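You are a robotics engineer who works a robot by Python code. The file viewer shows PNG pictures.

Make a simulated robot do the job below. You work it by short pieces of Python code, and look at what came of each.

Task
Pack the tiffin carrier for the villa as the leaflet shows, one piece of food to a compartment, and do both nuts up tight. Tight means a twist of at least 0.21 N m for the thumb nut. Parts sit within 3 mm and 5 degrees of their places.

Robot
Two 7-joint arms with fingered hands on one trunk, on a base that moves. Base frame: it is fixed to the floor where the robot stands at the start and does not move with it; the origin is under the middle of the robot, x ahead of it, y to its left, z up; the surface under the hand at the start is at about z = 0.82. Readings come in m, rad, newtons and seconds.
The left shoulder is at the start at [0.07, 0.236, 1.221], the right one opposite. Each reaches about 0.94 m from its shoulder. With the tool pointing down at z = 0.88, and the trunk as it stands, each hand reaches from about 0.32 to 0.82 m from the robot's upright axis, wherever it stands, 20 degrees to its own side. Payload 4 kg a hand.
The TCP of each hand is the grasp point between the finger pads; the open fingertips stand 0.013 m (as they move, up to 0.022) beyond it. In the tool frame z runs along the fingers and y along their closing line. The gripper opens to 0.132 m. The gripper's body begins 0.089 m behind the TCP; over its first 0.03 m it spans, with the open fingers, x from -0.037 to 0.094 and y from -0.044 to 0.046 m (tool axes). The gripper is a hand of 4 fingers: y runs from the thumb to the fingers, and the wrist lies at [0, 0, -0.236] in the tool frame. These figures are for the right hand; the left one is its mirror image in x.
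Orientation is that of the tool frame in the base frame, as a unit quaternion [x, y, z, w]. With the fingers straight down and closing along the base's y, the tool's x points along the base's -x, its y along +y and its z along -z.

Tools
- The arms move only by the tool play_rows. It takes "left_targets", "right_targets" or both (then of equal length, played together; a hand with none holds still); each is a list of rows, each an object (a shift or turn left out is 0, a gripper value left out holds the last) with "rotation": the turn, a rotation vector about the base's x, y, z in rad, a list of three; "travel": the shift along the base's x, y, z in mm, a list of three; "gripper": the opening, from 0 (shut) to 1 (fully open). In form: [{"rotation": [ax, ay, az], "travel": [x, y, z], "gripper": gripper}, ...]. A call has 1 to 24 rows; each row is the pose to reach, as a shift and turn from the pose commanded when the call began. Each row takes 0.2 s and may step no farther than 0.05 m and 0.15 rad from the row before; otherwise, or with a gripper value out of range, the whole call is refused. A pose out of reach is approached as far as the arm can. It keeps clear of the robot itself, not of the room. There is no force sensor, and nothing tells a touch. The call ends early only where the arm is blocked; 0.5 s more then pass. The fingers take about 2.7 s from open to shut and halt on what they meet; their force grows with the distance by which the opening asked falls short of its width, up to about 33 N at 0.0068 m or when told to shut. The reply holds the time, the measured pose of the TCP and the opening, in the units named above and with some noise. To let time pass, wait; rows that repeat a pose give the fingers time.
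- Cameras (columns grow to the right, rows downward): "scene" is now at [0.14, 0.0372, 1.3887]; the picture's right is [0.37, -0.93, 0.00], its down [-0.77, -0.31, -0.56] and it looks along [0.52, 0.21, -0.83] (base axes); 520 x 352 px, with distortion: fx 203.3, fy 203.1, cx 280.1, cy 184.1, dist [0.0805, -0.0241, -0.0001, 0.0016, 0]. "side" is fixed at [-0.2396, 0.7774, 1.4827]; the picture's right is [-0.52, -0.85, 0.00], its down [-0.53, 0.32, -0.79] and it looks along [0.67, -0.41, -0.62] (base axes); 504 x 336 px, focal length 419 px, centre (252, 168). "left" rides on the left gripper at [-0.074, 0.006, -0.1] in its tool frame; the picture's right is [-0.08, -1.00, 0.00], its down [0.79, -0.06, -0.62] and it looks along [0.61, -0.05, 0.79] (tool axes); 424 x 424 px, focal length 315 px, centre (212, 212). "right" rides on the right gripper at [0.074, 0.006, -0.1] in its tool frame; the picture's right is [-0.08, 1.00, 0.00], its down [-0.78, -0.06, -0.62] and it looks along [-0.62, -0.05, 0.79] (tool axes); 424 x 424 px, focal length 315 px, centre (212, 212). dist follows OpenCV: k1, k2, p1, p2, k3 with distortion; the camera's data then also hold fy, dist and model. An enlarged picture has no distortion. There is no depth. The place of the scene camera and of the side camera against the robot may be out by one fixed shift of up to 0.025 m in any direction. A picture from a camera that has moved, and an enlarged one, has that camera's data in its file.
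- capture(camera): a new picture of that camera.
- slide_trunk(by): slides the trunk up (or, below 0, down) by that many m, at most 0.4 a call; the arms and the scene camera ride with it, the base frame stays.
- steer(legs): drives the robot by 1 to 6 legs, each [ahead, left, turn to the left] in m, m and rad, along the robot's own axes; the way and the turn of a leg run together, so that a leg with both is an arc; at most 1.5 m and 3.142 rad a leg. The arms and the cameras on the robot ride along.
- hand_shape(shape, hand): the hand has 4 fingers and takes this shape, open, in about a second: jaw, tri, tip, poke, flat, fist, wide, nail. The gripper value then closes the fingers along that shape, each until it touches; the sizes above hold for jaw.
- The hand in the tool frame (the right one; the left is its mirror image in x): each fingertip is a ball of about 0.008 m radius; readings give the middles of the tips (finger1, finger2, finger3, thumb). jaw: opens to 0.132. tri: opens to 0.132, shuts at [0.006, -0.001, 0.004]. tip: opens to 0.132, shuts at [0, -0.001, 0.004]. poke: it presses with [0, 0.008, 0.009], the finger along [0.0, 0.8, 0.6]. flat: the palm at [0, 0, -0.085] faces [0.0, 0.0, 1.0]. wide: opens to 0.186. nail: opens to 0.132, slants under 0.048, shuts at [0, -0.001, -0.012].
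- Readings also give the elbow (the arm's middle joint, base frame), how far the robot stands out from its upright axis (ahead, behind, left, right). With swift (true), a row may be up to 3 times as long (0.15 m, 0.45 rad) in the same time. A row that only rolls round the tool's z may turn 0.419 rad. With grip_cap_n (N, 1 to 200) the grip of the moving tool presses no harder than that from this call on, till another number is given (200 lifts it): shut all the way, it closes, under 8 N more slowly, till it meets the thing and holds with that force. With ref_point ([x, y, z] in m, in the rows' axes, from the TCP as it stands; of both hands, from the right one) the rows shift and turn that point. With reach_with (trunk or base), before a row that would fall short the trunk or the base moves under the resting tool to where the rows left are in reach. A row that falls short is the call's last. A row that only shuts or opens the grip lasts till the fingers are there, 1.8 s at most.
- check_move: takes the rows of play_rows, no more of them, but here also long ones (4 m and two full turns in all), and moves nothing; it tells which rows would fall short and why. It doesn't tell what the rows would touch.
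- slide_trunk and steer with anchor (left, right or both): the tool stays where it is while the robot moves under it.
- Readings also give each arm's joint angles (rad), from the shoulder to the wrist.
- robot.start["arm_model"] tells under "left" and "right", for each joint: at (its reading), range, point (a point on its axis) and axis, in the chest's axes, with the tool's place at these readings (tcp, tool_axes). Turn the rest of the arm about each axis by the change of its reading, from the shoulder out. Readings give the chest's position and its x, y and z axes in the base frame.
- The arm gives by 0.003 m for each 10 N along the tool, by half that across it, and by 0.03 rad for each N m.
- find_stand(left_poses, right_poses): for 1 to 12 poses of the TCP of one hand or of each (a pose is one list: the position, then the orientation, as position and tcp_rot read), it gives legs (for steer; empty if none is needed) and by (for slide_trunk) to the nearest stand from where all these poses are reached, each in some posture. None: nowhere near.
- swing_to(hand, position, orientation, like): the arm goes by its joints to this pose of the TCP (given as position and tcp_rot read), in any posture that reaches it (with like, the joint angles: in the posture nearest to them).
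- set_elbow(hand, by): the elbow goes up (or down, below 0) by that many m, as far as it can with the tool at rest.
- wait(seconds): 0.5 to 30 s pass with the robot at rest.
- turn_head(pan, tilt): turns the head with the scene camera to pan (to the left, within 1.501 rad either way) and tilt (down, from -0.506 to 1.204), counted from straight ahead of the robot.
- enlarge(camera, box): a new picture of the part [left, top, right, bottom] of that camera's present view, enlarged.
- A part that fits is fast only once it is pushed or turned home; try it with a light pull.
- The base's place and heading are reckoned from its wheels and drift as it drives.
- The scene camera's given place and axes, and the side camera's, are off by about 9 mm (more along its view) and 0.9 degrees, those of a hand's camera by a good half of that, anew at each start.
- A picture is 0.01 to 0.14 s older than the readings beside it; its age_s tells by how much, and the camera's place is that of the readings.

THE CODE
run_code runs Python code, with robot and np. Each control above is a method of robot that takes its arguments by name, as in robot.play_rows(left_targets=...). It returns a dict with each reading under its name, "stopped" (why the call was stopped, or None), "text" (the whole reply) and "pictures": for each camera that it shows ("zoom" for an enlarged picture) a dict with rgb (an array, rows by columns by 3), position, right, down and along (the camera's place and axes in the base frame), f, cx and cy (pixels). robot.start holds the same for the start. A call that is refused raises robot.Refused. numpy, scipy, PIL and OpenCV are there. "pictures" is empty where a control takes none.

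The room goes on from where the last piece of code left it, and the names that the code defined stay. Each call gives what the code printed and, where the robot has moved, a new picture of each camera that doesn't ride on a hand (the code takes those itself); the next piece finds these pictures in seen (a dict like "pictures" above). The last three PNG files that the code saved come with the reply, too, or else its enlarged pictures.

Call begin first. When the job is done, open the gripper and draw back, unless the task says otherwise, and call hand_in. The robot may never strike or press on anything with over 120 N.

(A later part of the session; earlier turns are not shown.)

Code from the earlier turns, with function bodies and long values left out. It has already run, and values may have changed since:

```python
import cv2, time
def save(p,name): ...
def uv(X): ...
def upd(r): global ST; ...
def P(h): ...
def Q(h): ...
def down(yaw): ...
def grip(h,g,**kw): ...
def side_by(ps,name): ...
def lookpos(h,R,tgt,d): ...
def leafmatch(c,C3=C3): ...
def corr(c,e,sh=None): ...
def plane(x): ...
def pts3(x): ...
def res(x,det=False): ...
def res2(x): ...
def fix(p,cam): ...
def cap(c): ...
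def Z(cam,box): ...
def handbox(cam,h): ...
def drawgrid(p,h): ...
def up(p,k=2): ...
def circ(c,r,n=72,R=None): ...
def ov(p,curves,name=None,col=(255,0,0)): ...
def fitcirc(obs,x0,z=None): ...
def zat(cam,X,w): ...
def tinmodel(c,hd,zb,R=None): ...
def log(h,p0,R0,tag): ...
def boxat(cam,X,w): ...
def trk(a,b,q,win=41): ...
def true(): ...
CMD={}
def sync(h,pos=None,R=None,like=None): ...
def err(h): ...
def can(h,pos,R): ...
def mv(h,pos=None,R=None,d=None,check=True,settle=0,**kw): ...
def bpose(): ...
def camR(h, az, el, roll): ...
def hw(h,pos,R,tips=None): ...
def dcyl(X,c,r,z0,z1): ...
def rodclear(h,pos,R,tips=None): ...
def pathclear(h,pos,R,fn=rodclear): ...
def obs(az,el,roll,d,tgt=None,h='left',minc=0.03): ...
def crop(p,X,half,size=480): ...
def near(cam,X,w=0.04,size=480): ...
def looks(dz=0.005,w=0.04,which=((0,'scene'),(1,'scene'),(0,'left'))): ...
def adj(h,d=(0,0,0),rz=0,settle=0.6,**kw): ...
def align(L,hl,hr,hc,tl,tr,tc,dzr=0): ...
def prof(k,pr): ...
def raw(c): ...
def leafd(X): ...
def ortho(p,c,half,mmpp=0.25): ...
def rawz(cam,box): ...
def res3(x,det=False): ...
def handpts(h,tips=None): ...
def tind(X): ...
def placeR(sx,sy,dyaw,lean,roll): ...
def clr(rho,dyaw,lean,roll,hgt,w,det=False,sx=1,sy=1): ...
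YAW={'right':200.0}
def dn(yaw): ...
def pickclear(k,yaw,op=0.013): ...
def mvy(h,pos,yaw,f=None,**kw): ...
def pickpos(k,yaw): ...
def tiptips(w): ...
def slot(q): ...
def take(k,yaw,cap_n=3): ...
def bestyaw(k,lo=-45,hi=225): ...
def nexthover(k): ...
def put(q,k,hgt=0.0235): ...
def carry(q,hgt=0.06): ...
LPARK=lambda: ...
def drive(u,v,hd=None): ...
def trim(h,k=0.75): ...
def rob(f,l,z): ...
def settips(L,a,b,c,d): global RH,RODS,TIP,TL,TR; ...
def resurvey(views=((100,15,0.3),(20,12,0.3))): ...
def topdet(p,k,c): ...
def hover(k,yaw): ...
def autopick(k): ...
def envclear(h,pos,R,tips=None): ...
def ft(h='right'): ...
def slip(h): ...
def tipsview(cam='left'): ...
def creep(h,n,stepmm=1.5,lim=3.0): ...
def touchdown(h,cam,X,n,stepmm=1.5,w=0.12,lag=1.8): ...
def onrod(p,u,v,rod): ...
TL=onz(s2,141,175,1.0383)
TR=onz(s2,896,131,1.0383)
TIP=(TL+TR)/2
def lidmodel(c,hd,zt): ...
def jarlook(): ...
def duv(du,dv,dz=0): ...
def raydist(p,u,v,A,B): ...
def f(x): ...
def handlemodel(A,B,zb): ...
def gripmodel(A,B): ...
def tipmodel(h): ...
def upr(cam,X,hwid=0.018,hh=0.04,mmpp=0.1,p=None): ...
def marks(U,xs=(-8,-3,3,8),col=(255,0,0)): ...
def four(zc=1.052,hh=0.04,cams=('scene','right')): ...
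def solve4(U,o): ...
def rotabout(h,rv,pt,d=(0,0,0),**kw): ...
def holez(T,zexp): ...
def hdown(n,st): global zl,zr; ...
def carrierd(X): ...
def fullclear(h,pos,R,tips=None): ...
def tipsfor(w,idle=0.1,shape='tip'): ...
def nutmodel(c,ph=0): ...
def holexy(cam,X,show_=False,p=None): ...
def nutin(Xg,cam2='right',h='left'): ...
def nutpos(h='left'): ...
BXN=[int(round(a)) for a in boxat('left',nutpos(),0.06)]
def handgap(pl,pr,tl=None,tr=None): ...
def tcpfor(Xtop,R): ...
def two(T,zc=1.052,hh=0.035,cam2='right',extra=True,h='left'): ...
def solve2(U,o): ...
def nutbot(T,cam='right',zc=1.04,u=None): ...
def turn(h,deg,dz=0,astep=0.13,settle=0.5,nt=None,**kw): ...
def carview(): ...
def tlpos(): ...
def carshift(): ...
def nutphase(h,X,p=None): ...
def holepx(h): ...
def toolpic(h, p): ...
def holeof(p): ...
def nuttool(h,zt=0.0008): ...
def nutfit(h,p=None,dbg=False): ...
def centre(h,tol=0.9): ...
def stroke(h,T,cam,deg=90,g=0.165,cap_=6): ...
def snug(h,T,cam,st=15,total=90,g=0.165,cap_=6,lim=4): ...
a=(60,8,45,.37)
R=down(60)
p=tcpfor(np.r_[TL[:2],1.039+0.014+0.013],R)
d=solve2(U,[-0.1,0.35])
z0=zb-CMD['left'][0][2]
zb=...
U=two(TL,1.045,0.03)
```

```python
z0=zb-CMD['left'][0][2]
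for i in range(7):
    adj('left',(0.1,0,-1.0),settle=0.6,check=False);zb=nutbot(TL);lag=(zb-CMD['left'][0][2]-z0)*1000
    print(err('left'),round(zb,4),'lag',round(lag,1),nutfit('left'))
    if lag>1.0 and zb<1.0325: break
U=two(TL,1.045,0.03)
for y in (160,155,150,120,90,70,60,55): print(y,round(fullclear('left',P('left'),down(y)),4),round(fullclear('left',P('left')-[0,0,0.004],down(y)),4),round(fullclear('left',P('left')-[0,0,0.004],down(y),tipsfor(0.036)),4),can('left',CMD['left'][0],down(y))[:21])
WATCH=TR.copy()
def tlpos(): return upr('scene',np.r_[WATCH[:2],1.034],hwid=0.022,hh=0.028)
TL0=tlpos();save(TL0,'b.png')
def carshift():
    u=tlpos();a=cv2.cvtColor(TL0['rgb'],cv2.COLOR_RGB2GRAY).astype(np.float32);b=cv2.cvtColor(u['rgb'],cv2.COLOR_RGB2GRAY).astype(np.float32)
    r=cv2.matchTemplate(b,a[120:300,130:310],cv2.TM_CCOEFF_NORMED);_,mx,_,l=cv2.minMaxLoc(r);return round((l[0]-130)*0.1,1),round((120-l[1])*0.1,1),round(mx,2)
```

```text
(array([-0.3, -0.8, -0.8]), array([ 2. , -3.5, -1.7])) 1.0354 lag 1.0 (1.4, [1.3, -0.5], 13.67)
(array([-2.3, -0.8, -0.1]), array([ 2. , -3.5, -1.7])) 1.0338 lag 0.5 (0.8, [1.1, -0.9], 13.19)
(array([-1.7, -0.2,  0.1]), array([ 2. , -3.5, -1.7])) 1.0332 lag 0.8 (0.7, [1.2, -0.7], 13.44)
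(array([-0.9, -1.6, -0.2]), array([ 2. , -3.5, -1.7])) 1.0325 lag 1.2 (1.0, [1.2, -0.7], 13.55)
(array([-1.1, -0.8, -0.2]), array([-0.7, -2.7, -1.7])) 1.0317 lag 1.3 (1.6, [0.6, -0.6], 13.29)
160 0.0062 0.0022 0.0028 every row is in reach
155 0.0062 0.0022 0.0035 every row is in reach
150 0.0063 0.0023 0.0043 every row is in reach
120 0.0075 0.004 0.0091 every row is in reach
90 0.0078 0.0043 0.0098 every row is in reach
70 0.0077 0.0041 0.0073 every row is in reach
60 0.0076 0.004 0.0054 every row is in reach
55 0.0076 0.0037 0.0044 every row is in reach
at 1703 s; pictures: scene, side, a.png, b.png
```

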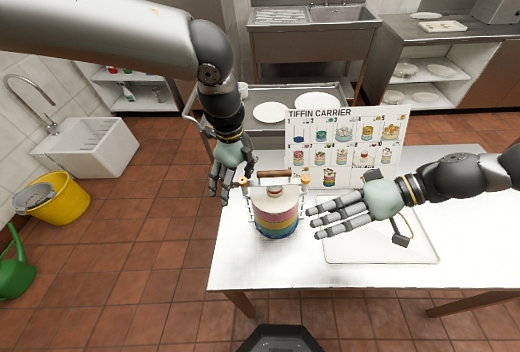

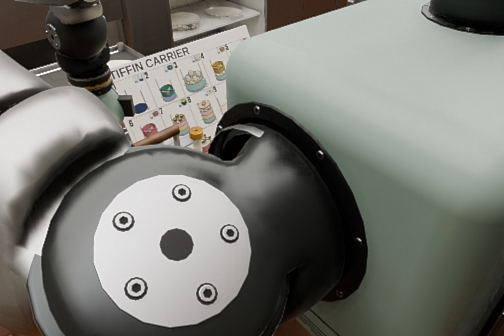

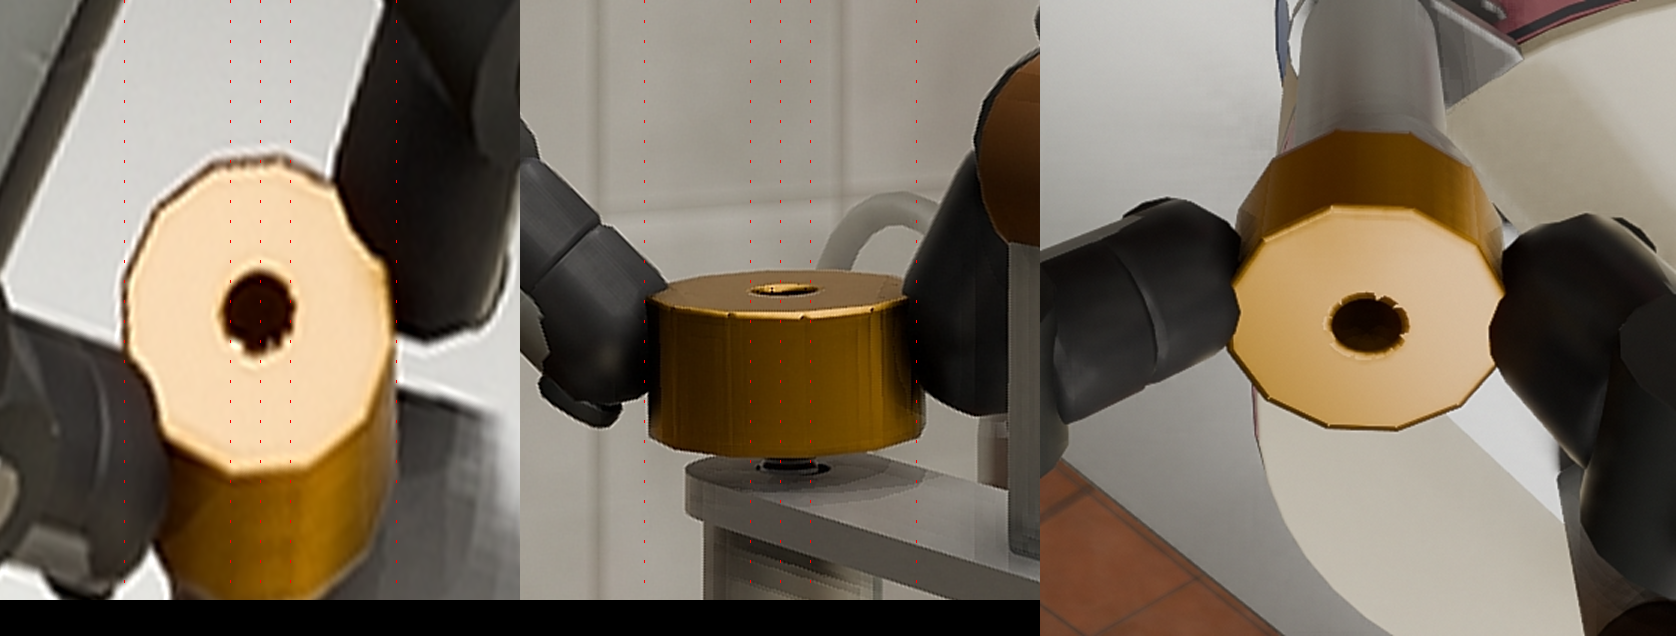

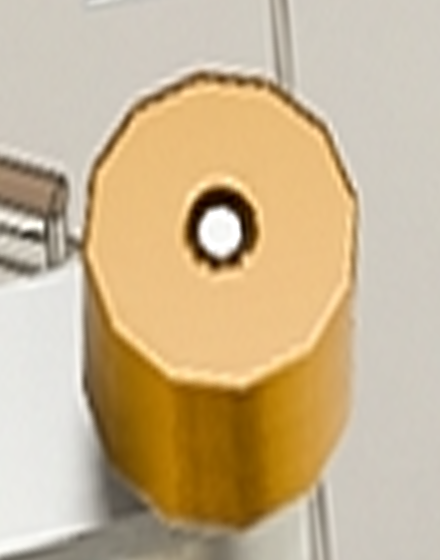

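```python
turn('left',90,0);print(err('left'),nutfit('left'),carshift(),ft('left'))
adj('left',(0,0,-1.6),settle=0.6,check=False);print(err('left'),nutfit('left'),carshift())
turn('left',-90,-0.25);print(err('left'),nutfit('left'),carshift(),round(nutbot(TL),5))
grip('left',0.28);upd(robot.wait(seconds=0.5));print(nutfit('left'),carshift(),round(nutbot(TL),5))
U=two(TL,1.045,0.03)
```

```text
(array([ 0.1, -2.1, -0. ]), array([ 1.4, -2.4,  1.6])) (-9.4, [-3.1, -0.6], 13.33) (0.0, 0.1, 0.99) [[88.0, -1.0], [17.0, 5.0], [87.0, -2.0], [-23.0, 4.0]]
(array([-0.4, -1.3,  0.5]), array([-1. , -3.9,  6. ])) (-9.8, [-2.3, -0.6], 13.45) (0.0, 0.1, 0.99)
(array([-1.9, -2.1,  1.5]), array([-2.7,  0.7,  7.2])) (-8.4, [-2.0, -0.3], 13.49) (-0.4, -1.8, 0.99) 1.0307
(-8.1, [1.0, -0.9], 13.64) (-0.4, -1.9, 0.99) 1.03075
at 1713 s; pictures: scene, side, a.png
```

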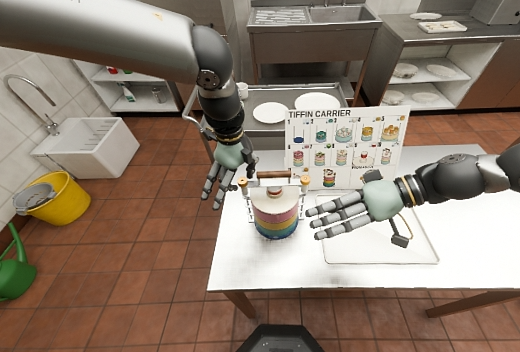

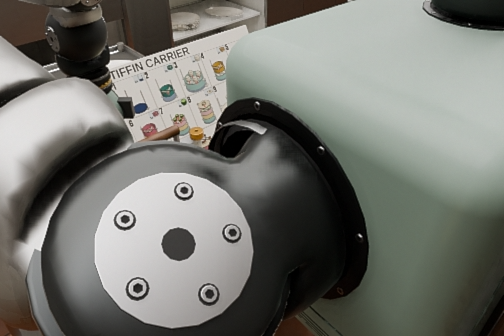

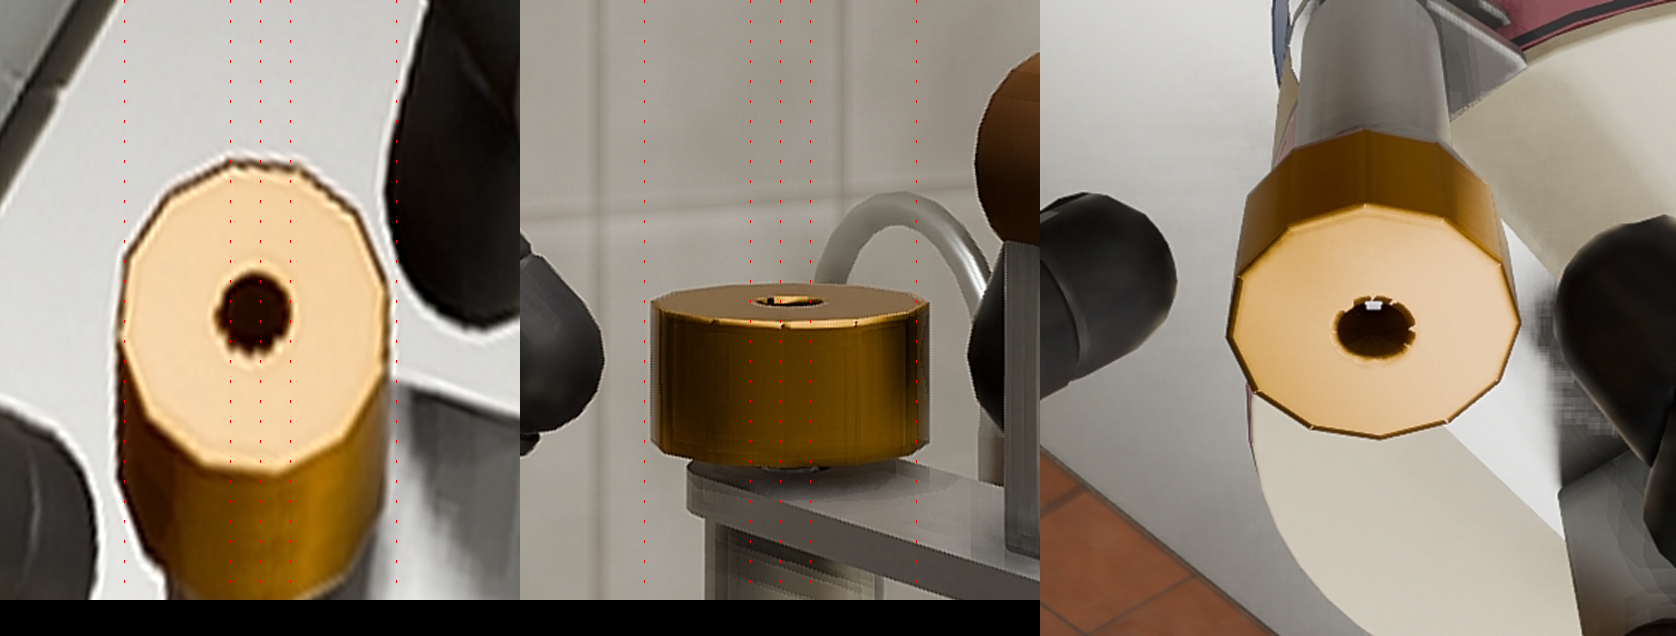

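```python
TL0=tlpos()
turn('left',82,0.8);print(err('left'),nutfit('left'),carshift());a=nutfit('left',dbg=True);w1=near('scene',np.r_[TL[:2],1.04],0.2,600)
print(centre('left'))
grip('left',0.165,grip_cap_n=6);upd(robot.wait(seconds=0.5));print(nutfit('left'),carshift(),ft('left'));b=nutfit('left',dbg=True)
for k in range(3):
    turn('left',-82/3,-0.08);print(YAW['left'],err('left'),nutfit('left'),carshift())
c=nutfit('left',dbg=True)
grip('left',0.28);upd(robot.wait(seconds=0.5));print(nutfit('left'),carshift(),round(nutbot(TL),5))
side_by([a,b,c,w1],'a.png')
```

```text
(array([-2.6, -1.7,  0.2]), array([1.3, 3.8, 3.3])) (-0.4, [-0.1, -1.5], 13.59) (0.0, 0.0, 0.99)
([0.8, -0.3], 1)
(-0.4, [0.8, -0.3], 13.7) (0.1, 0.1, 0.99) [[85.0, 1.0], [20.0, 5.0], [85.0, 0.0], [-22.0, 3.0]]
114.66666666666667 (array([-1.6, -1.5, -1.3]), array([-5.5, -1.2,  1.5])) (3.0, [-0.4, -0.3], 13.54) (0.1, 0.0, 0.99)
87.33333333333334 (array([-1.8, -1.9,  0.8]), array([ 4.2, -1.5, -1.5])) (13.2, [0.1, -1.2], 13.53) (0.0, 0.1, 0.99)
60.000000000000014 (array([-1.1, -1.2, -0.8]), array([-2.7,  0.7,  7.2])) (-12.1, [2.0, -0.2], 13.52) (0.0, 0.0, 0.98)
(-12.2, [2.7, -0.4], 13.59) (0.0, 0.1, 0.98) 1.03065
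at 1727 s; pictures: scene, side, a.png
```

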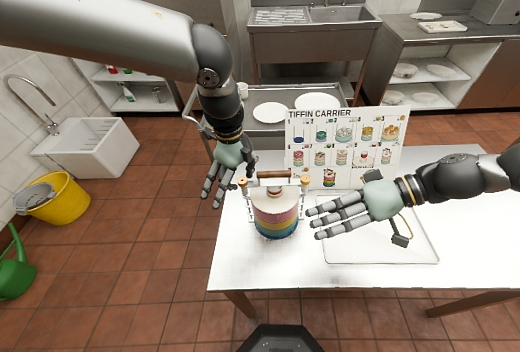

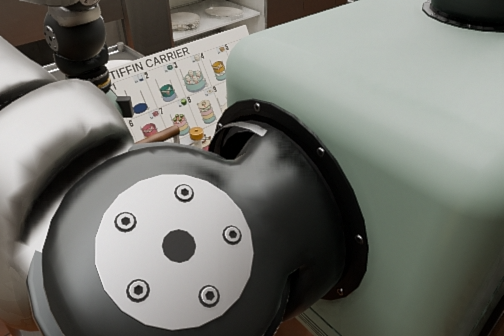

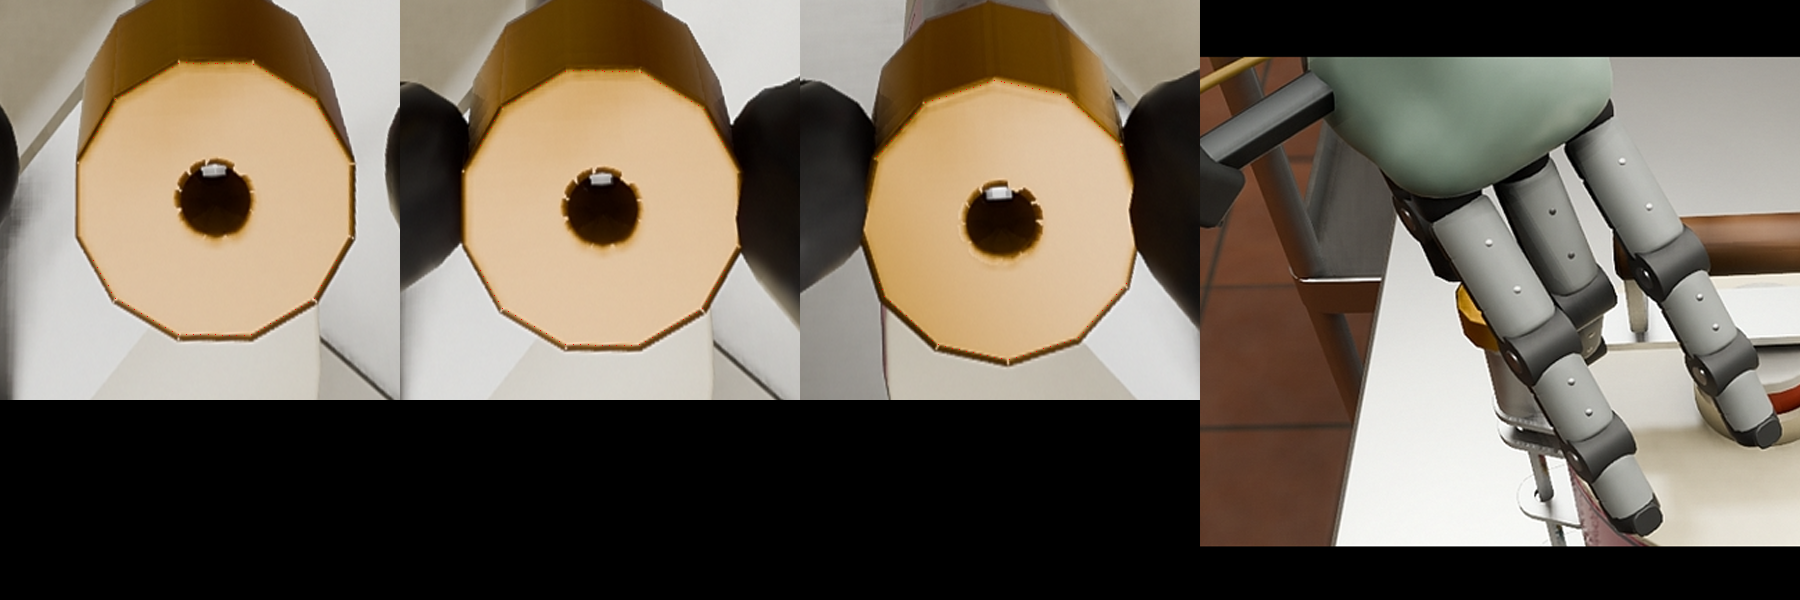

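```python
u=upr('right',np.r_[TL[:2],1.02],hwid=0.035,hh=0.045,mmpp=0.1)
v=upr('right',np.r_[TR[:2],1.02],hwid=0.035,hh=0.045,mmpp=0.1)
side_by([marks(u,(-13.6,0,13.6)),marks(v,(-13.6,0,13.6))],'a.png')
save(up(zat('right',TIP+[0,0,-0.02],0.2),2),'b.png')
```

```text
at 1727 s; pictures: a.png, b.png
```

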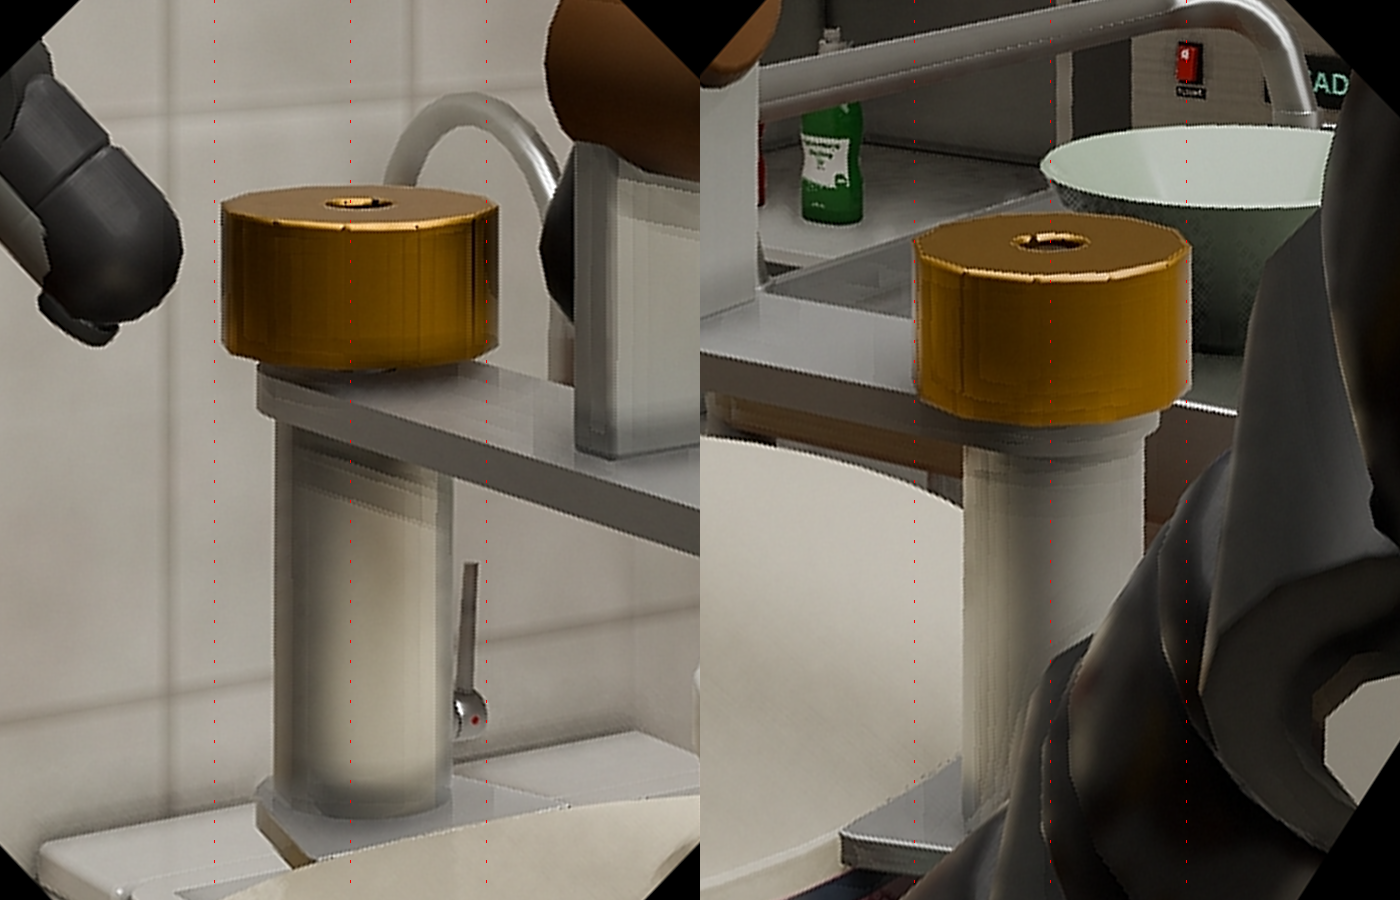

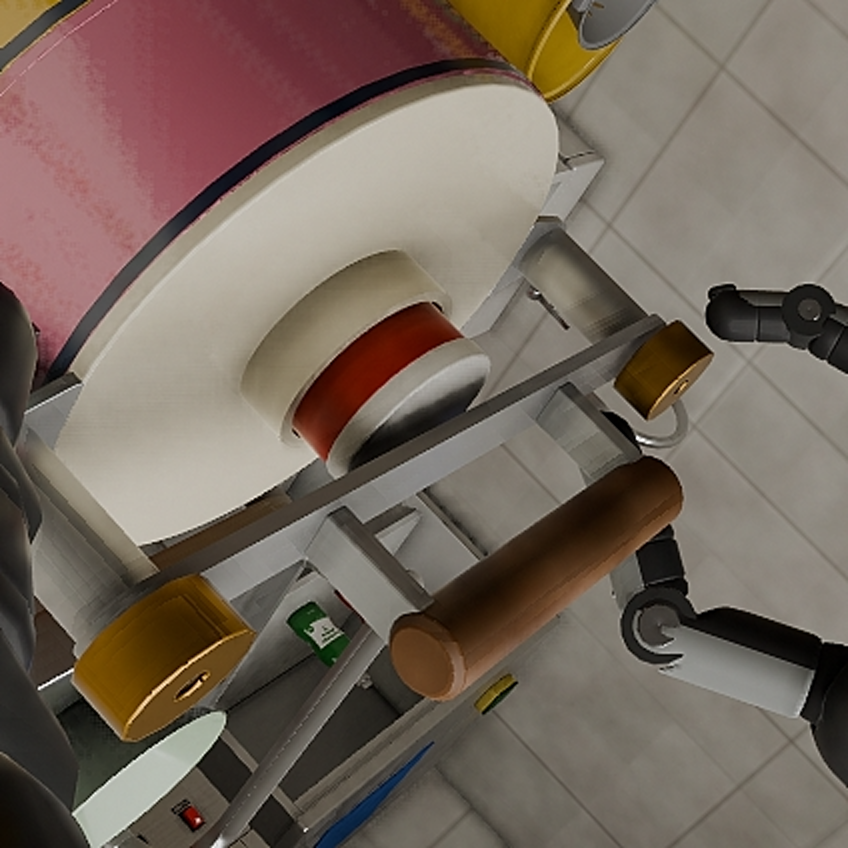

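```python
NT=np.array([-0.0003,-0.0008,0.0008])
turn('left',17.8,0);print(YAW['left'],centre('left',0.7),nutfit('left'))
grip('left',0.165,grip_cap_n=6);upd(robot.wait(seconds=1.0));print(nutfit('left'),carshift(),ft('left'))
for k in range(5):
    turn('left',15,0.04);print(round(YAW['left']),err('left'),nutfit('left'),carshift(),ft('left'))
save(up(Z('left',BXN),1.5),'a.png')
```

```text
77.80000000000001 ([0.3, 0.4], 1) (0.4, [0.3, 0.4], 13.56)
(0.4, [0.5, 0.4], 13.6) (0.0, 0.0, 0.99) [[79.0, 2.0], [20.0, 3.0], [89.0, -2.0], [-21.0, 3.0]]
93 (array([ 0.1, -1.9, -0.8]), array([ 2.7,  5.7, -3.6])) (-2.0, [0.7, 0.7], 13.67) (0.1, 0.1, 0.99) [[77.0, 3.0], [20.0, 3.0], [89.0, -2.0], [-21.0, 3.0]]
108 (array([-0.1, -0.3,  1. ]), array([ 2.4,  3.2, -4.1])) (-3.5, [-0.1, 1.4], 13.61) (0.0, 0.0, 0.99) [[77.0, 3.0], [20.0, 5.0], [89.0, -2.0], [-20.0, 3.0]]
123 (array([-0.7,  0.5,  0.8]), array([ 3.7,  2.6, -0.5])) (-12.6, [-0.0, 1.2], 13.55) (0.0, 0.0, 0.99) [[77.0, 3.0], [20.0, 3.0], [89.0, -2.0], [-20.0, 3.0]]
138 (array([-1. , -0.6, -0.6]), array([-1.1,  2.6,  1.9])) (14.6, [-0.8, 0.2], 13.51) (0.0, 0.0, 0.99) [[77.0, 3.0], [19.0, 4.0], [89.0, -2.0], [-20.0, 3.0]]
153 (array([-1. , -0.1, -0.8]), array([2.4, 1.5, 0.3])) (14.1, [-0.5, 0.5], 13.53) (0.1, 0.0, 0.99) [[77.0, 3.0], [19.0, 4.0], [89.0, -2.0], [-20.0, 3.0]]
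at 1739 s; pictures: scene, side, a.png
```

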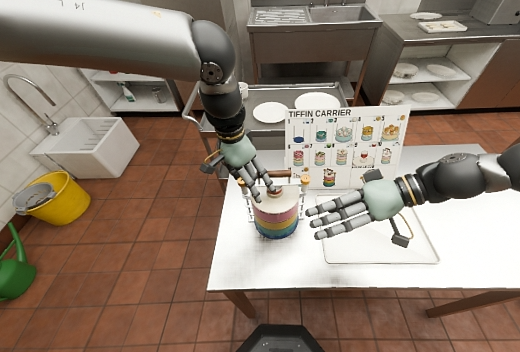

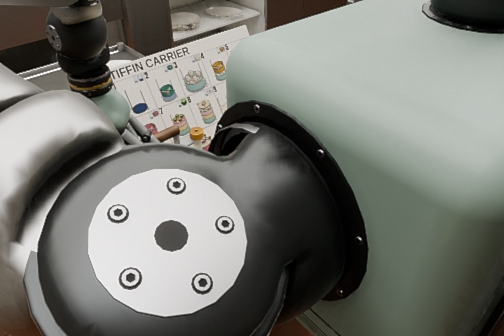

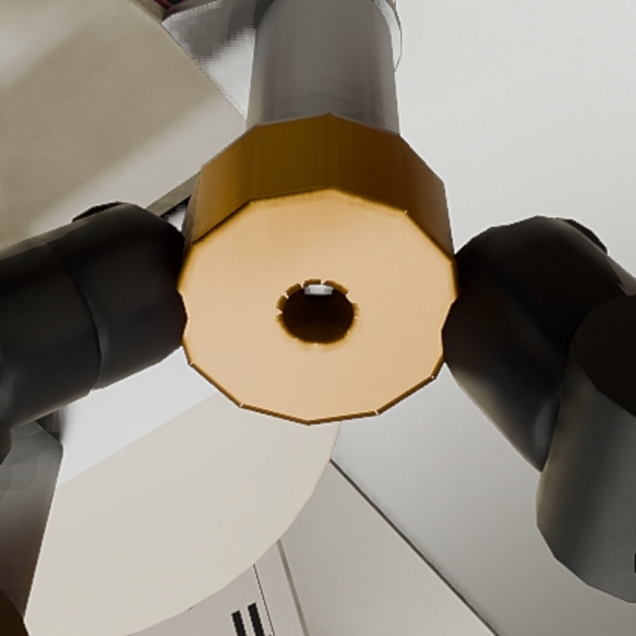

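```python
def realign(h,lo,hi):
    ph=nutfit(h)[0];c=[YAW[h]+ph+30*k for k in range(-6,7)];return [y for y in c if lo<=y<=hi]
def backstroke(h,T,cam,st=15):
    y=min(realign(h,56,100));turn(h,y-YAW[h],0);zb=nutbot(T,cam);c=centre(h,0.7)
    grip(h,0.165,grip_cap_n=6);upd(robot.wait(seconds=1.0));a=nutfit(h);print('yaw',round(y),'zb',round(zb,5),c,a,ft(h));L=[]
    while YAW[h]+st<=153:
        turn(h,st,st/360);b=nutfit(h);L.append((round((b[0]-a[0]+15)%30-15,1),b[1]))
    print(L,carshift());grip(h,0.28);upd(robot.wait(seconds=0.5))
grip('left',0.28);upd(robot.wait(seconds=0.5))
backstroke('left',TL,'right');backstroke('left',TL,'right')
y=min(realign('left',56,100));turn('left',y-YAW['left'],0);print(y,round(nutbot(TL),5))
U=two(TL,1.045,0.03)
```

```text
yaw 77 zb 1.0308 ([0.3, 0.5], 0) (0.0, [0.7, -0.2], 13.67) [[87.0, -0.0], [20.0, 4.0], [82.0, 4.0], [-21.0, 3.0]]
[(-0.6, [1.0, 0.2]), (-0.7, [0.6, -0.3]), (-0.5, [0.2, 0.2]), (-0.3, [-0.2, -0.1]), (-0.4, [-0.0, -0.0])] (0.1, 0.1, 0.98)
yaw 62 zb 1.03109 ([-0.3, 0.5], 1) (0.1, [-0.3, 0.4], 13.52) [[90.0, -2.0], [20.0, 5.0], [88.0, -1.0], [-20.0, 4.0]]
[(-0.8, [-0.2, 0.6]), (0.6, [-0.2, 0.2]), (0.7, [-0.3, 0.4]), (0.8, [-0.0, -0.2]), (1.0, [0.0, -0.8]), (0.7, [0.4, -0.9])] (0.0, 0.0, 0.98)
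62.70000000000002 1.03109
at 1777 s; pictures: scene, side, a.png
```

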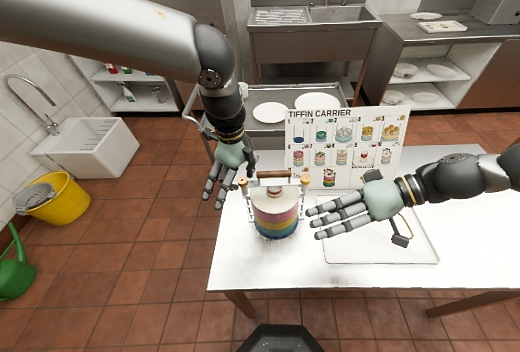

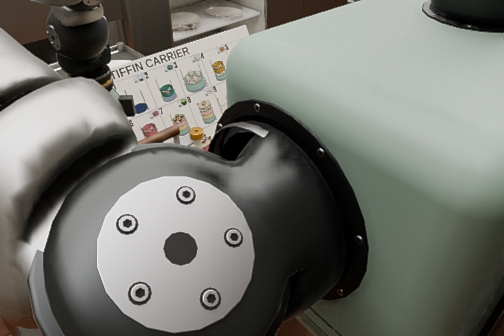

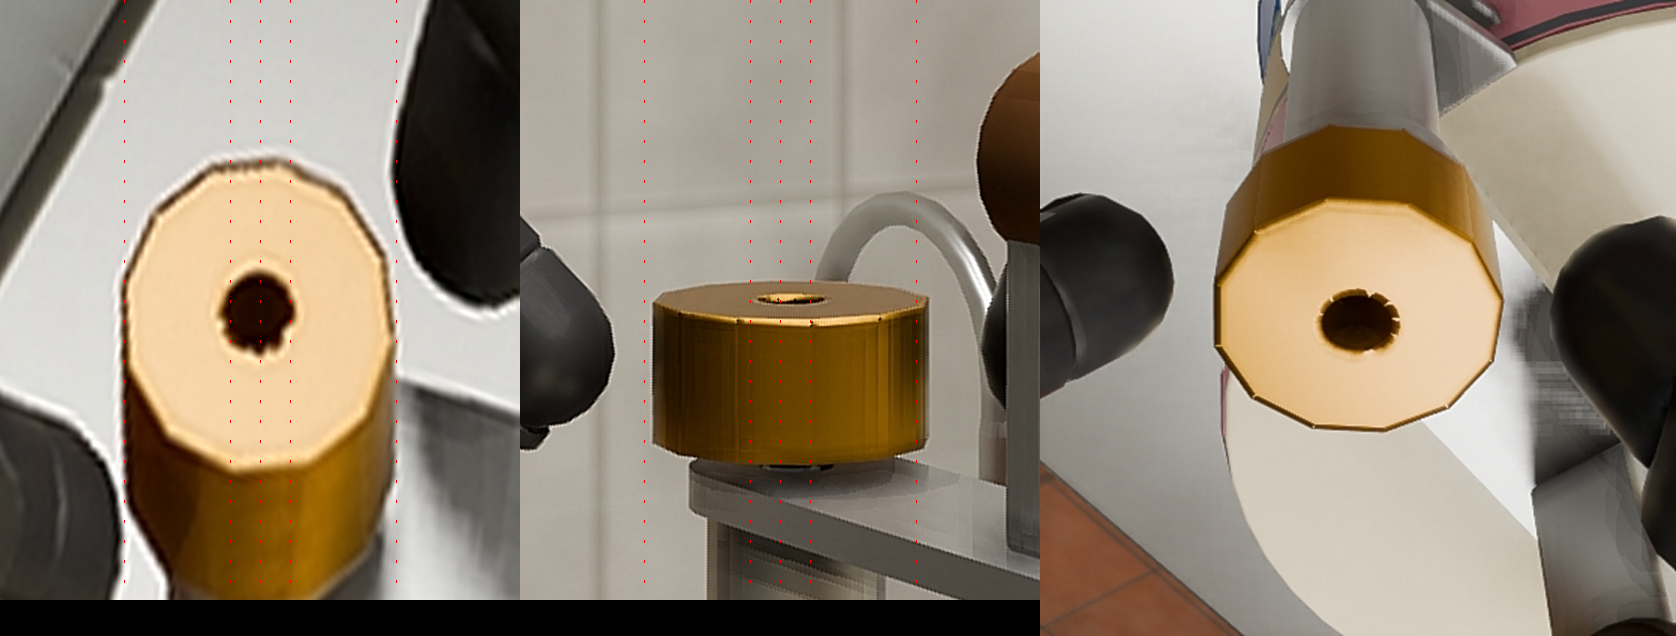

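```python
def fstroke(h,T,cam,st=15,press=0,g=0.165,cap_=6,lim=5,lo=57,hi=153.5,tol=0.7):
    y=max(realign(h,100,hi));turn(h,y-YAW[h],0);c=centre(h,tol)
    grip(h,g,grip_cap_n=cap_);upd(robot.wait(seconds=1.0))
    if press: adj(h,(0,0,-press),settle=0.5,check=False)
    a=nutfit(h);print('yaw',round(y),c,a,ft(h));L=[];ok=True;tot=0;last=a[0]
    while YAW[h]-st>=lo:
        turn(h,-st,-st/360);b=nutfit(h);s=carshift();tot+=(b[0]-last+10)%30-10;last=b[0];L.append((round(tot,1),b[1],s[:2]))
        if abs(tot)>lim or np.hypot(*s[:2])>1.5: ok=False;break
    print(L);grip(h,0.28);upd(robot.wait(seconds=0.5))
    if press: adj(h,(0,0,press),settle=0.5,check=False)
    if YAW[h]<100: print('zb',round(nutbot(T,cam),5))
    return ok
ok=fstroke('left',TL,'right',press=0.7)
if ok: ok=fstroke('left',TL,'right')
if ok: ok=fstroke('left',TL,'right')
U=two(TL,1.045,0.03)
```

```text
yaw 153 ([-0.2, -0.2], 1) (1.7, [0.3, 0.0], 13.63) [[78.0, 3.0], [19.0, 5.0], [77.0, 4.0], [-20.0, 3.0]]
[(-0.2, [-0.1, -0.2], (0.0, 0.0)), (1.3, [1.1, -0.4], (0.1, 0.0)), (2.0, [1.0, 0.1], (0.0, 0.0)), (2.2, [0.4, 0.1], (0.1, 0.0)), (2.3, [0.7, 0.1], (-0.1, 0.0)), (2.7, [0.7, 0.0], (0.0, 0.0))]
zb 1.03089
yaw 127 ([-0.6, -0.2], 1) (-0.0, [-0.8, -0.3], 13.53) [[87.0, -2.0], [20.0, 5.0], [90.0, -2.0], [-22.0, 4.0]]
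[(3.0, [-0.2, -0.5], (-0.1, 0.0)), (5.4, [-0.9, -0.8], (-0.1, 0.0))]
zb 1.0308
at 1808 s; pictures: scene, side, a.png
```

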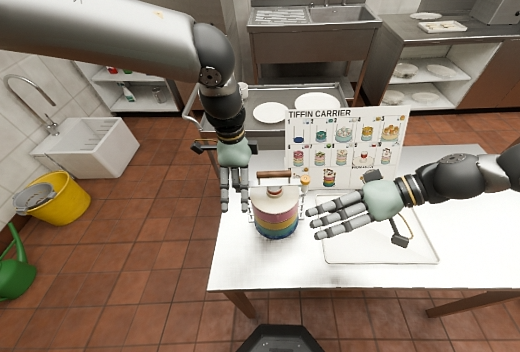

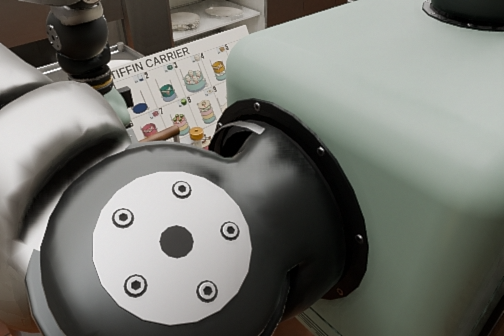

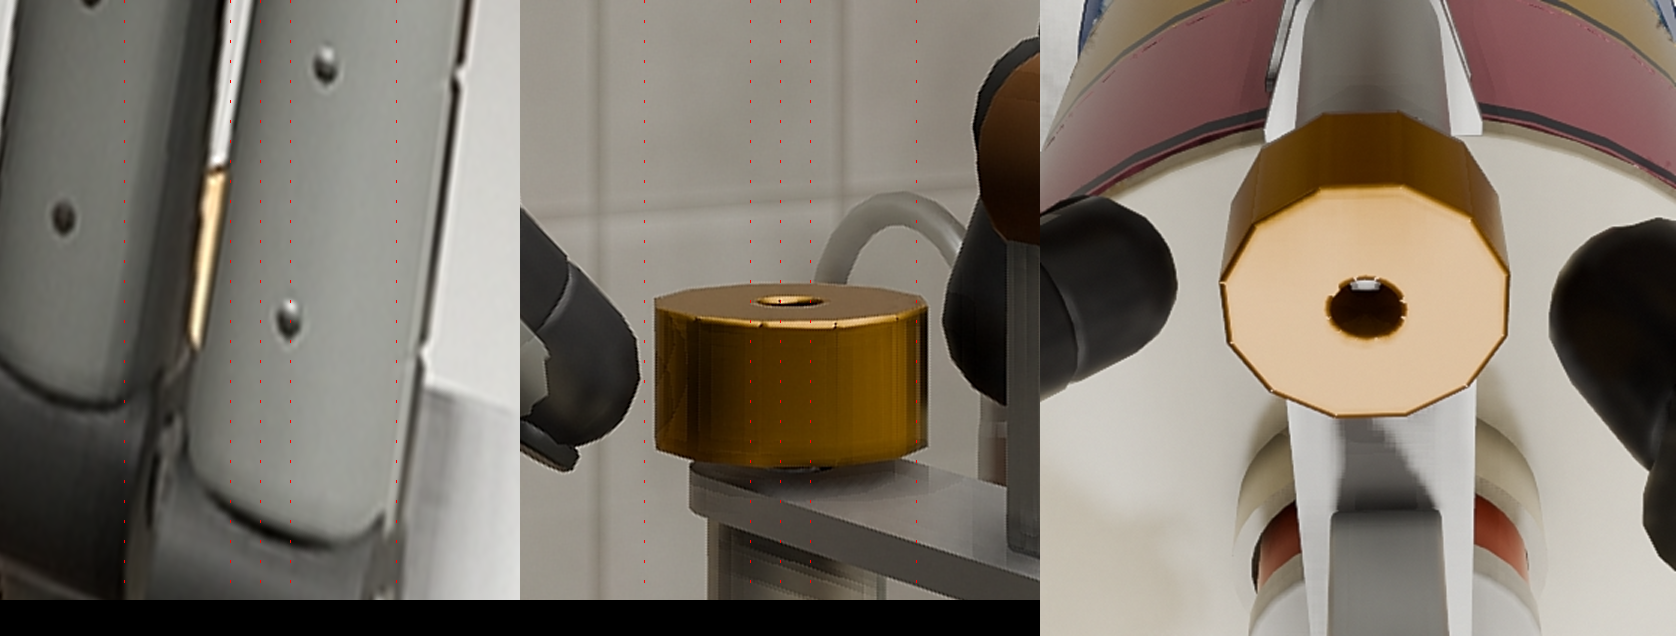

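```python
def clr(h): return round(fullclear(h,P(h),Q(h)),4)
ok=fstroke('left',TL,'right',g=0.14,cap_=11,hi=128,lim=8);print(ft('left'))
U=two(TL,1.045,0.03)
```

```text
yaw 102 ([0.5, 0.2], 2) (0.3, [0.7, 0.3], 13.73) [[89.0, -1.0], [20.0, 5.0], [82.0, 2.0], [-21.0, 3.0]]
[(2.1, [0.3, 0.4], (0.0, 0.1)), (3.6, [0.7, 0.3], (-0.1, 0.0)), (3.8, [0.5, 0.4], (0.0, 0.0))]
zb 1.03075
[[102.0, -12.0], [26.0, 5.0], [103.0, -12.0], [-28.0, 4.0]]
at 1820 s; pictures: scene, side, a.png
```

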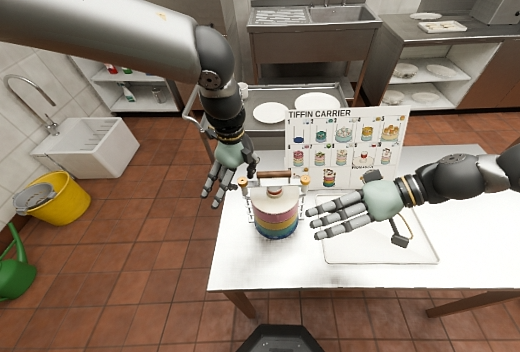

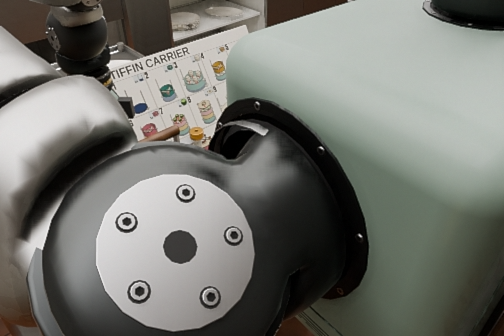

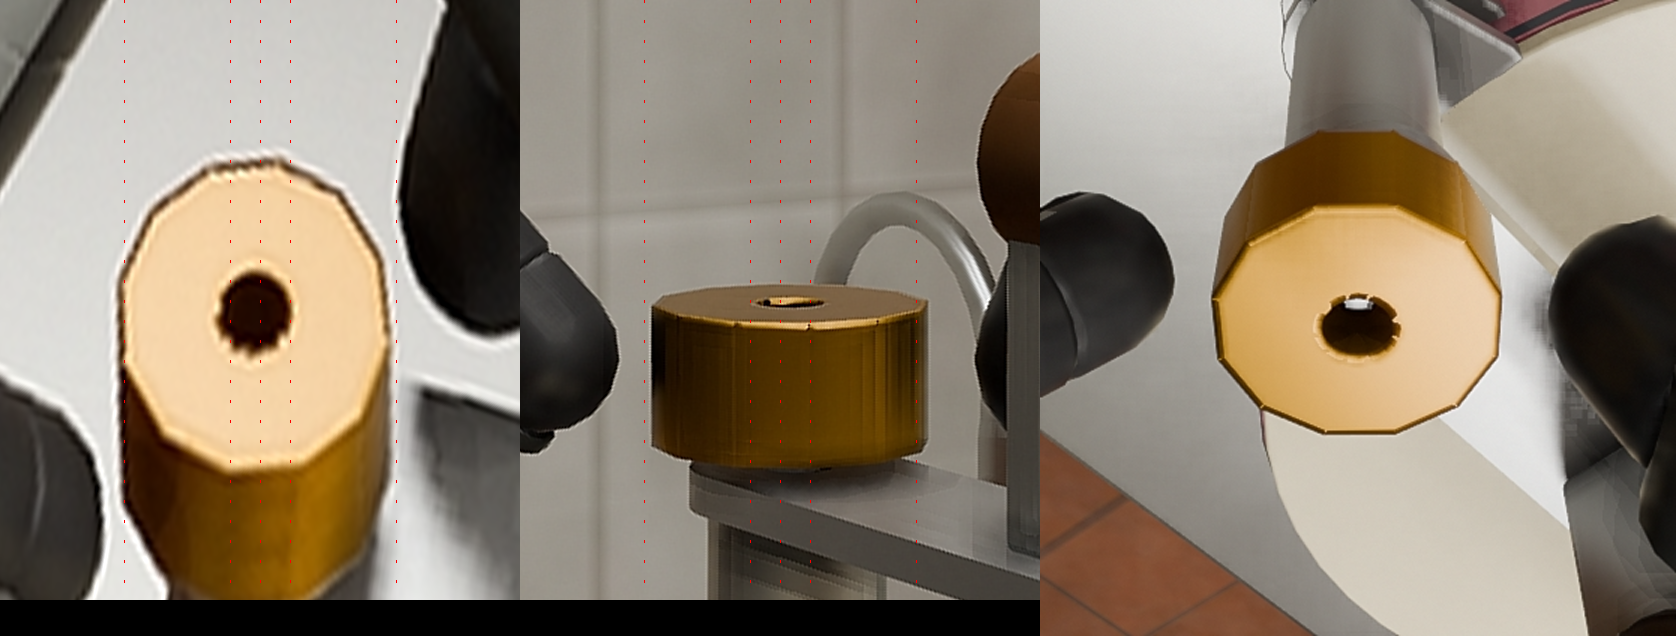

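```python
for i in range(3):
    ok=fstroke('left',TL,'right',g=0.14,cap_=11,hi=154,lim=8)
    if not ok: break
U=two(TL,1.045,0.03)
```

```text
yaw 152 ([-0.0, -0.2], 2) (0.2, [0.2, -0.4], 13.64) [[78.0, 3.0], [20.0, 5.0], [80.0, 3.0], [-21.0, 3.0]]
[(2.1, [-0.4, -0.1], (0.0, 0.0)), (3.0, [0.3, 0.2], (0.0, 0.0)), (3.9, [-0.2, -0.2], (-0.1, -0.1)), (4.4, [-0.7, -0.5], (0.1, 0.1)), (5.1, [-0.3, -0.3], (-0.1, 0.0)), (6.6, [0.3, -0.3], (-0.1, 0.0))]
zb 1.03036
yaw 128 ([0.3, -0.1], 0) (-0.0, [0.4, -0.1], 13.7) [[82.0, 2.0], [18.0, 4.0], [78.0, 4.0], [-20.0, 3.0]]
[(-0.4, [0.5, -0.2], (0.1, 0.0)), (-0.4, [-0.2, -0.3], (0.1, 0.1)), (0.0, [0.2, 0.0], (0.0, 0.0)), (-0.1, [0.1, -0.4], (0.0, 0.0))]
zb 1.03022
yaw 128 ([-0.2, 0.5], 2) (-0.5, [0.1, 0.5], 13.54) [[84.0, 1.0], [19.0, 6.0], [87.0, 1.0], [-20.0, 2.0]]
[(1.8, [0.2, 0.3], (0.0, -0.1)), (2.0, [0.7, 0.6], (0.1, -0.1)), (2.5, [0.5, 0.1], (0.0, 0.0)), (2.8, [0.3, 0.1], (0.0, -0.1))]
zb 1.02998
at 1868 s; pictures: scene, side, a.png
```

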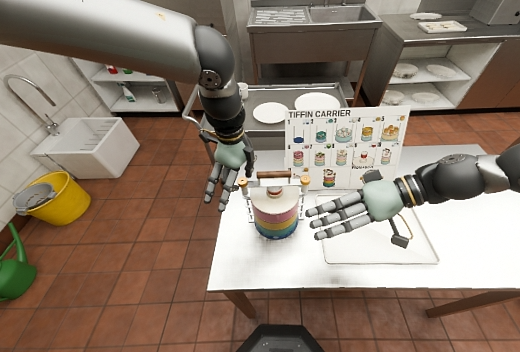

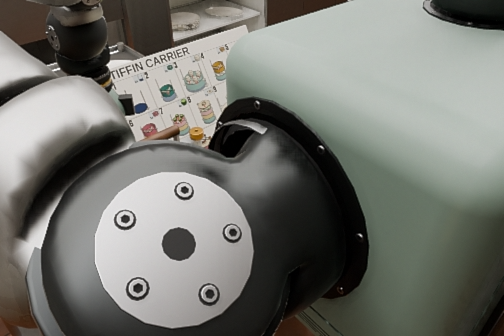

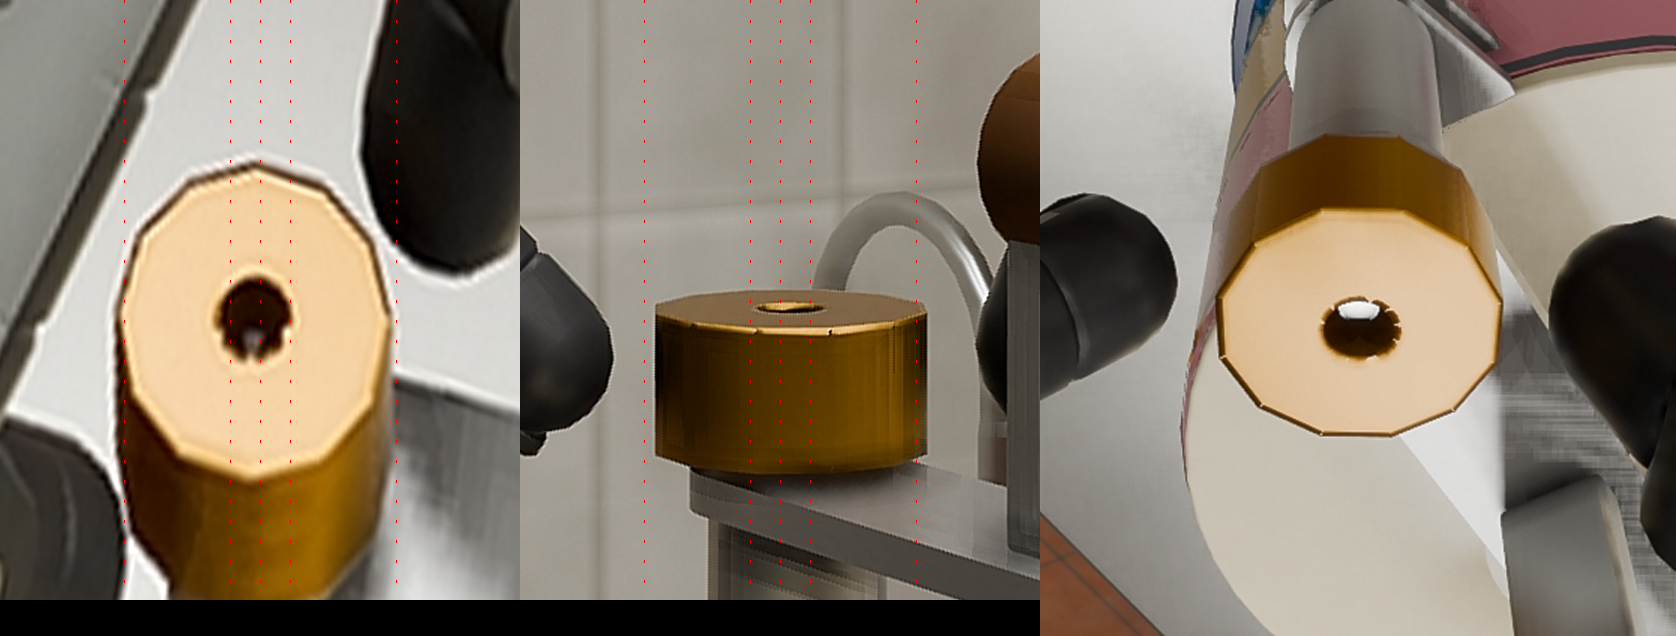

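```python
for i in range(7):
    ok=fstroke('left',TL,'right',g=0.14,cap_=11,hi=154,lim=8,lo=56,tol=0.9)
    if not ok: break
U=two(TL,1.04,0.03)
```

```text
yaw 130 ([-0.6, -0.3], 0) (0.1, [-0.6, -0.2], 13.54) [[77.0, 3.0], [19.0, 4.0], [80.0, 4.0], [-20.0, 3.0]]
[(2.0, [-0.3, -0.2], (0.0, 0.0)), (3.1, [0.1, 0.1], (-0.1, 0.0)), (3.5, [0.2, -0.0], (-0.1, 0.0)), (4.2, [-0.2, -0.3], (0.0, 0.0))]
zb 1.02979
yaw 135 ([-0.0, 0.5], 0) (-0.2, [-0.3, 0.7], 13.58) [[84.0, 2.0], [20.0, 4.0], [81.0, 2.0], [-20.0, 3.0]]
[(-0.1, [-0.3, 0.5], (-0.1, 0.0)), (-0.2, [0.2, 0.4], (-0.1, -0.1)), (0.2, [0.4, 0.2], (-0.2, -0.1)), (0.1, [0.0, 0.3], (-0.1, -0.1)), (0.0, [0.0, 0.2], (-0.1, 0.0))]
zb 1.02964
yaw 149 ([1.4, -0.7], 2) (-0.3, [0.5, 0.1], 13.55) [[78.0, 4.0], [17.0, 5.0], [80.0, 3.0], [-20.0, 2.0]]
[(0.0, [0.3, -0.5], (0.0, 0.0)), (0.1, [0.2, 0.1], (0.0, -0.1)), (0.2, [-0.0, 0.0], (-0.1, -0.1)), (0.2, [0.3, 0.0], (0.0, -0.2)), (0.1, [0.3, -0.3], (-0.1, -0.1)), (0.0, [0.3, -0.4], (-0.1, 0.0))]
zb 1.02945
yaw 149 ([0.4, -0.3], 0) (0.0, [0.2, -0.3], 13.49) [[78.0, 4.0], [18.0, 5.0], [79.0, 3.0], [-20.0, 4.0]]
[(0.0, [0.2, -0.5], (-0.1, -0.1)), (-0.4, [0.4, -0.1], (-0.1, -0.1)), (-0.1, [0.5, 0.1], (-0.1, -0.1)), (-0.2, [0.5, -0.0], (-0.1, -0.2)), (-0.2, [1.0, -0.4], (-0.1, -0.1)), (-0.1, [0.5, -0.3], (-0.1, -0.1))]
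zb 1.02926
yaw 148 ([-0.4, 0.6], 1) (-0.0, [0.2, 0.4], 13.65) [[79.0, 3.0], [19.0, 4.0], [79.0, 4.0], [-20.0, 3.0]]
[(-0.4, [-0.0, 0.2], (-0.1, -0.2)), (-0.3, [-0.3, 0.2], (-0.1, -0.1)), (-0.4, [-0.0, -0.3], (0.0, 0.0)), (-0.4, [0.4, -0.3], (0.0, -0.1)), (-0.3, [-0.5, -0.4], (-0.1, -0.1)), (-0.4, [-0.2, -0.6], (-0.2, -0.1))]
zb 1.02911
yaw 147 ([0.3, -0.7], 0) (0.8, [0.9, -0.6], 13.69) [[78.0, 4.0], [18.0, 3.0], [81.0, 2.0], [-20.0, 3.0]]
[(-0.5, [0.7, 0.2], (0.0, -0.1)), (-0.6, [0.6, 0.3], (-0.1, -0.1)), (-0.5, [0.6, -0.1], (-0.2, -0.1)), (-0.3, [0.2, -0.7], (-0.1, -0.1)), (-0.5, [0.7, -0.8], (-0.2, -0.2)), (-0.4, [0.9, -0.8], (-0.1, -0.2))]
zb 1.02892
yaw 147 ([1.6, -0.7], 2) (-0.0, [0.9, -0.3], 13.7) [[78.0, 3.0], [18.0, 4.0], [78.0, 3.0], [-21.0, 3.0]]
[(-0.4, [0.8, -0.5], (-0.1, -0.1)), (0.0, [0.5, -0.7], (-0.2, -0.2)), (-0.3, [0.5, -0.5], (-0.2, -0.1)), (-0.6, [0.8, -0.4], (-0.1, -0.2)), (-0.4, [0.4, -0.4], (-0.1, -0.1)), (-0.4, [0.5, -0.7], (-0.1, -0.1))]
zb 1.02868
at 1988 s; pictures: scene, side, a.png
```

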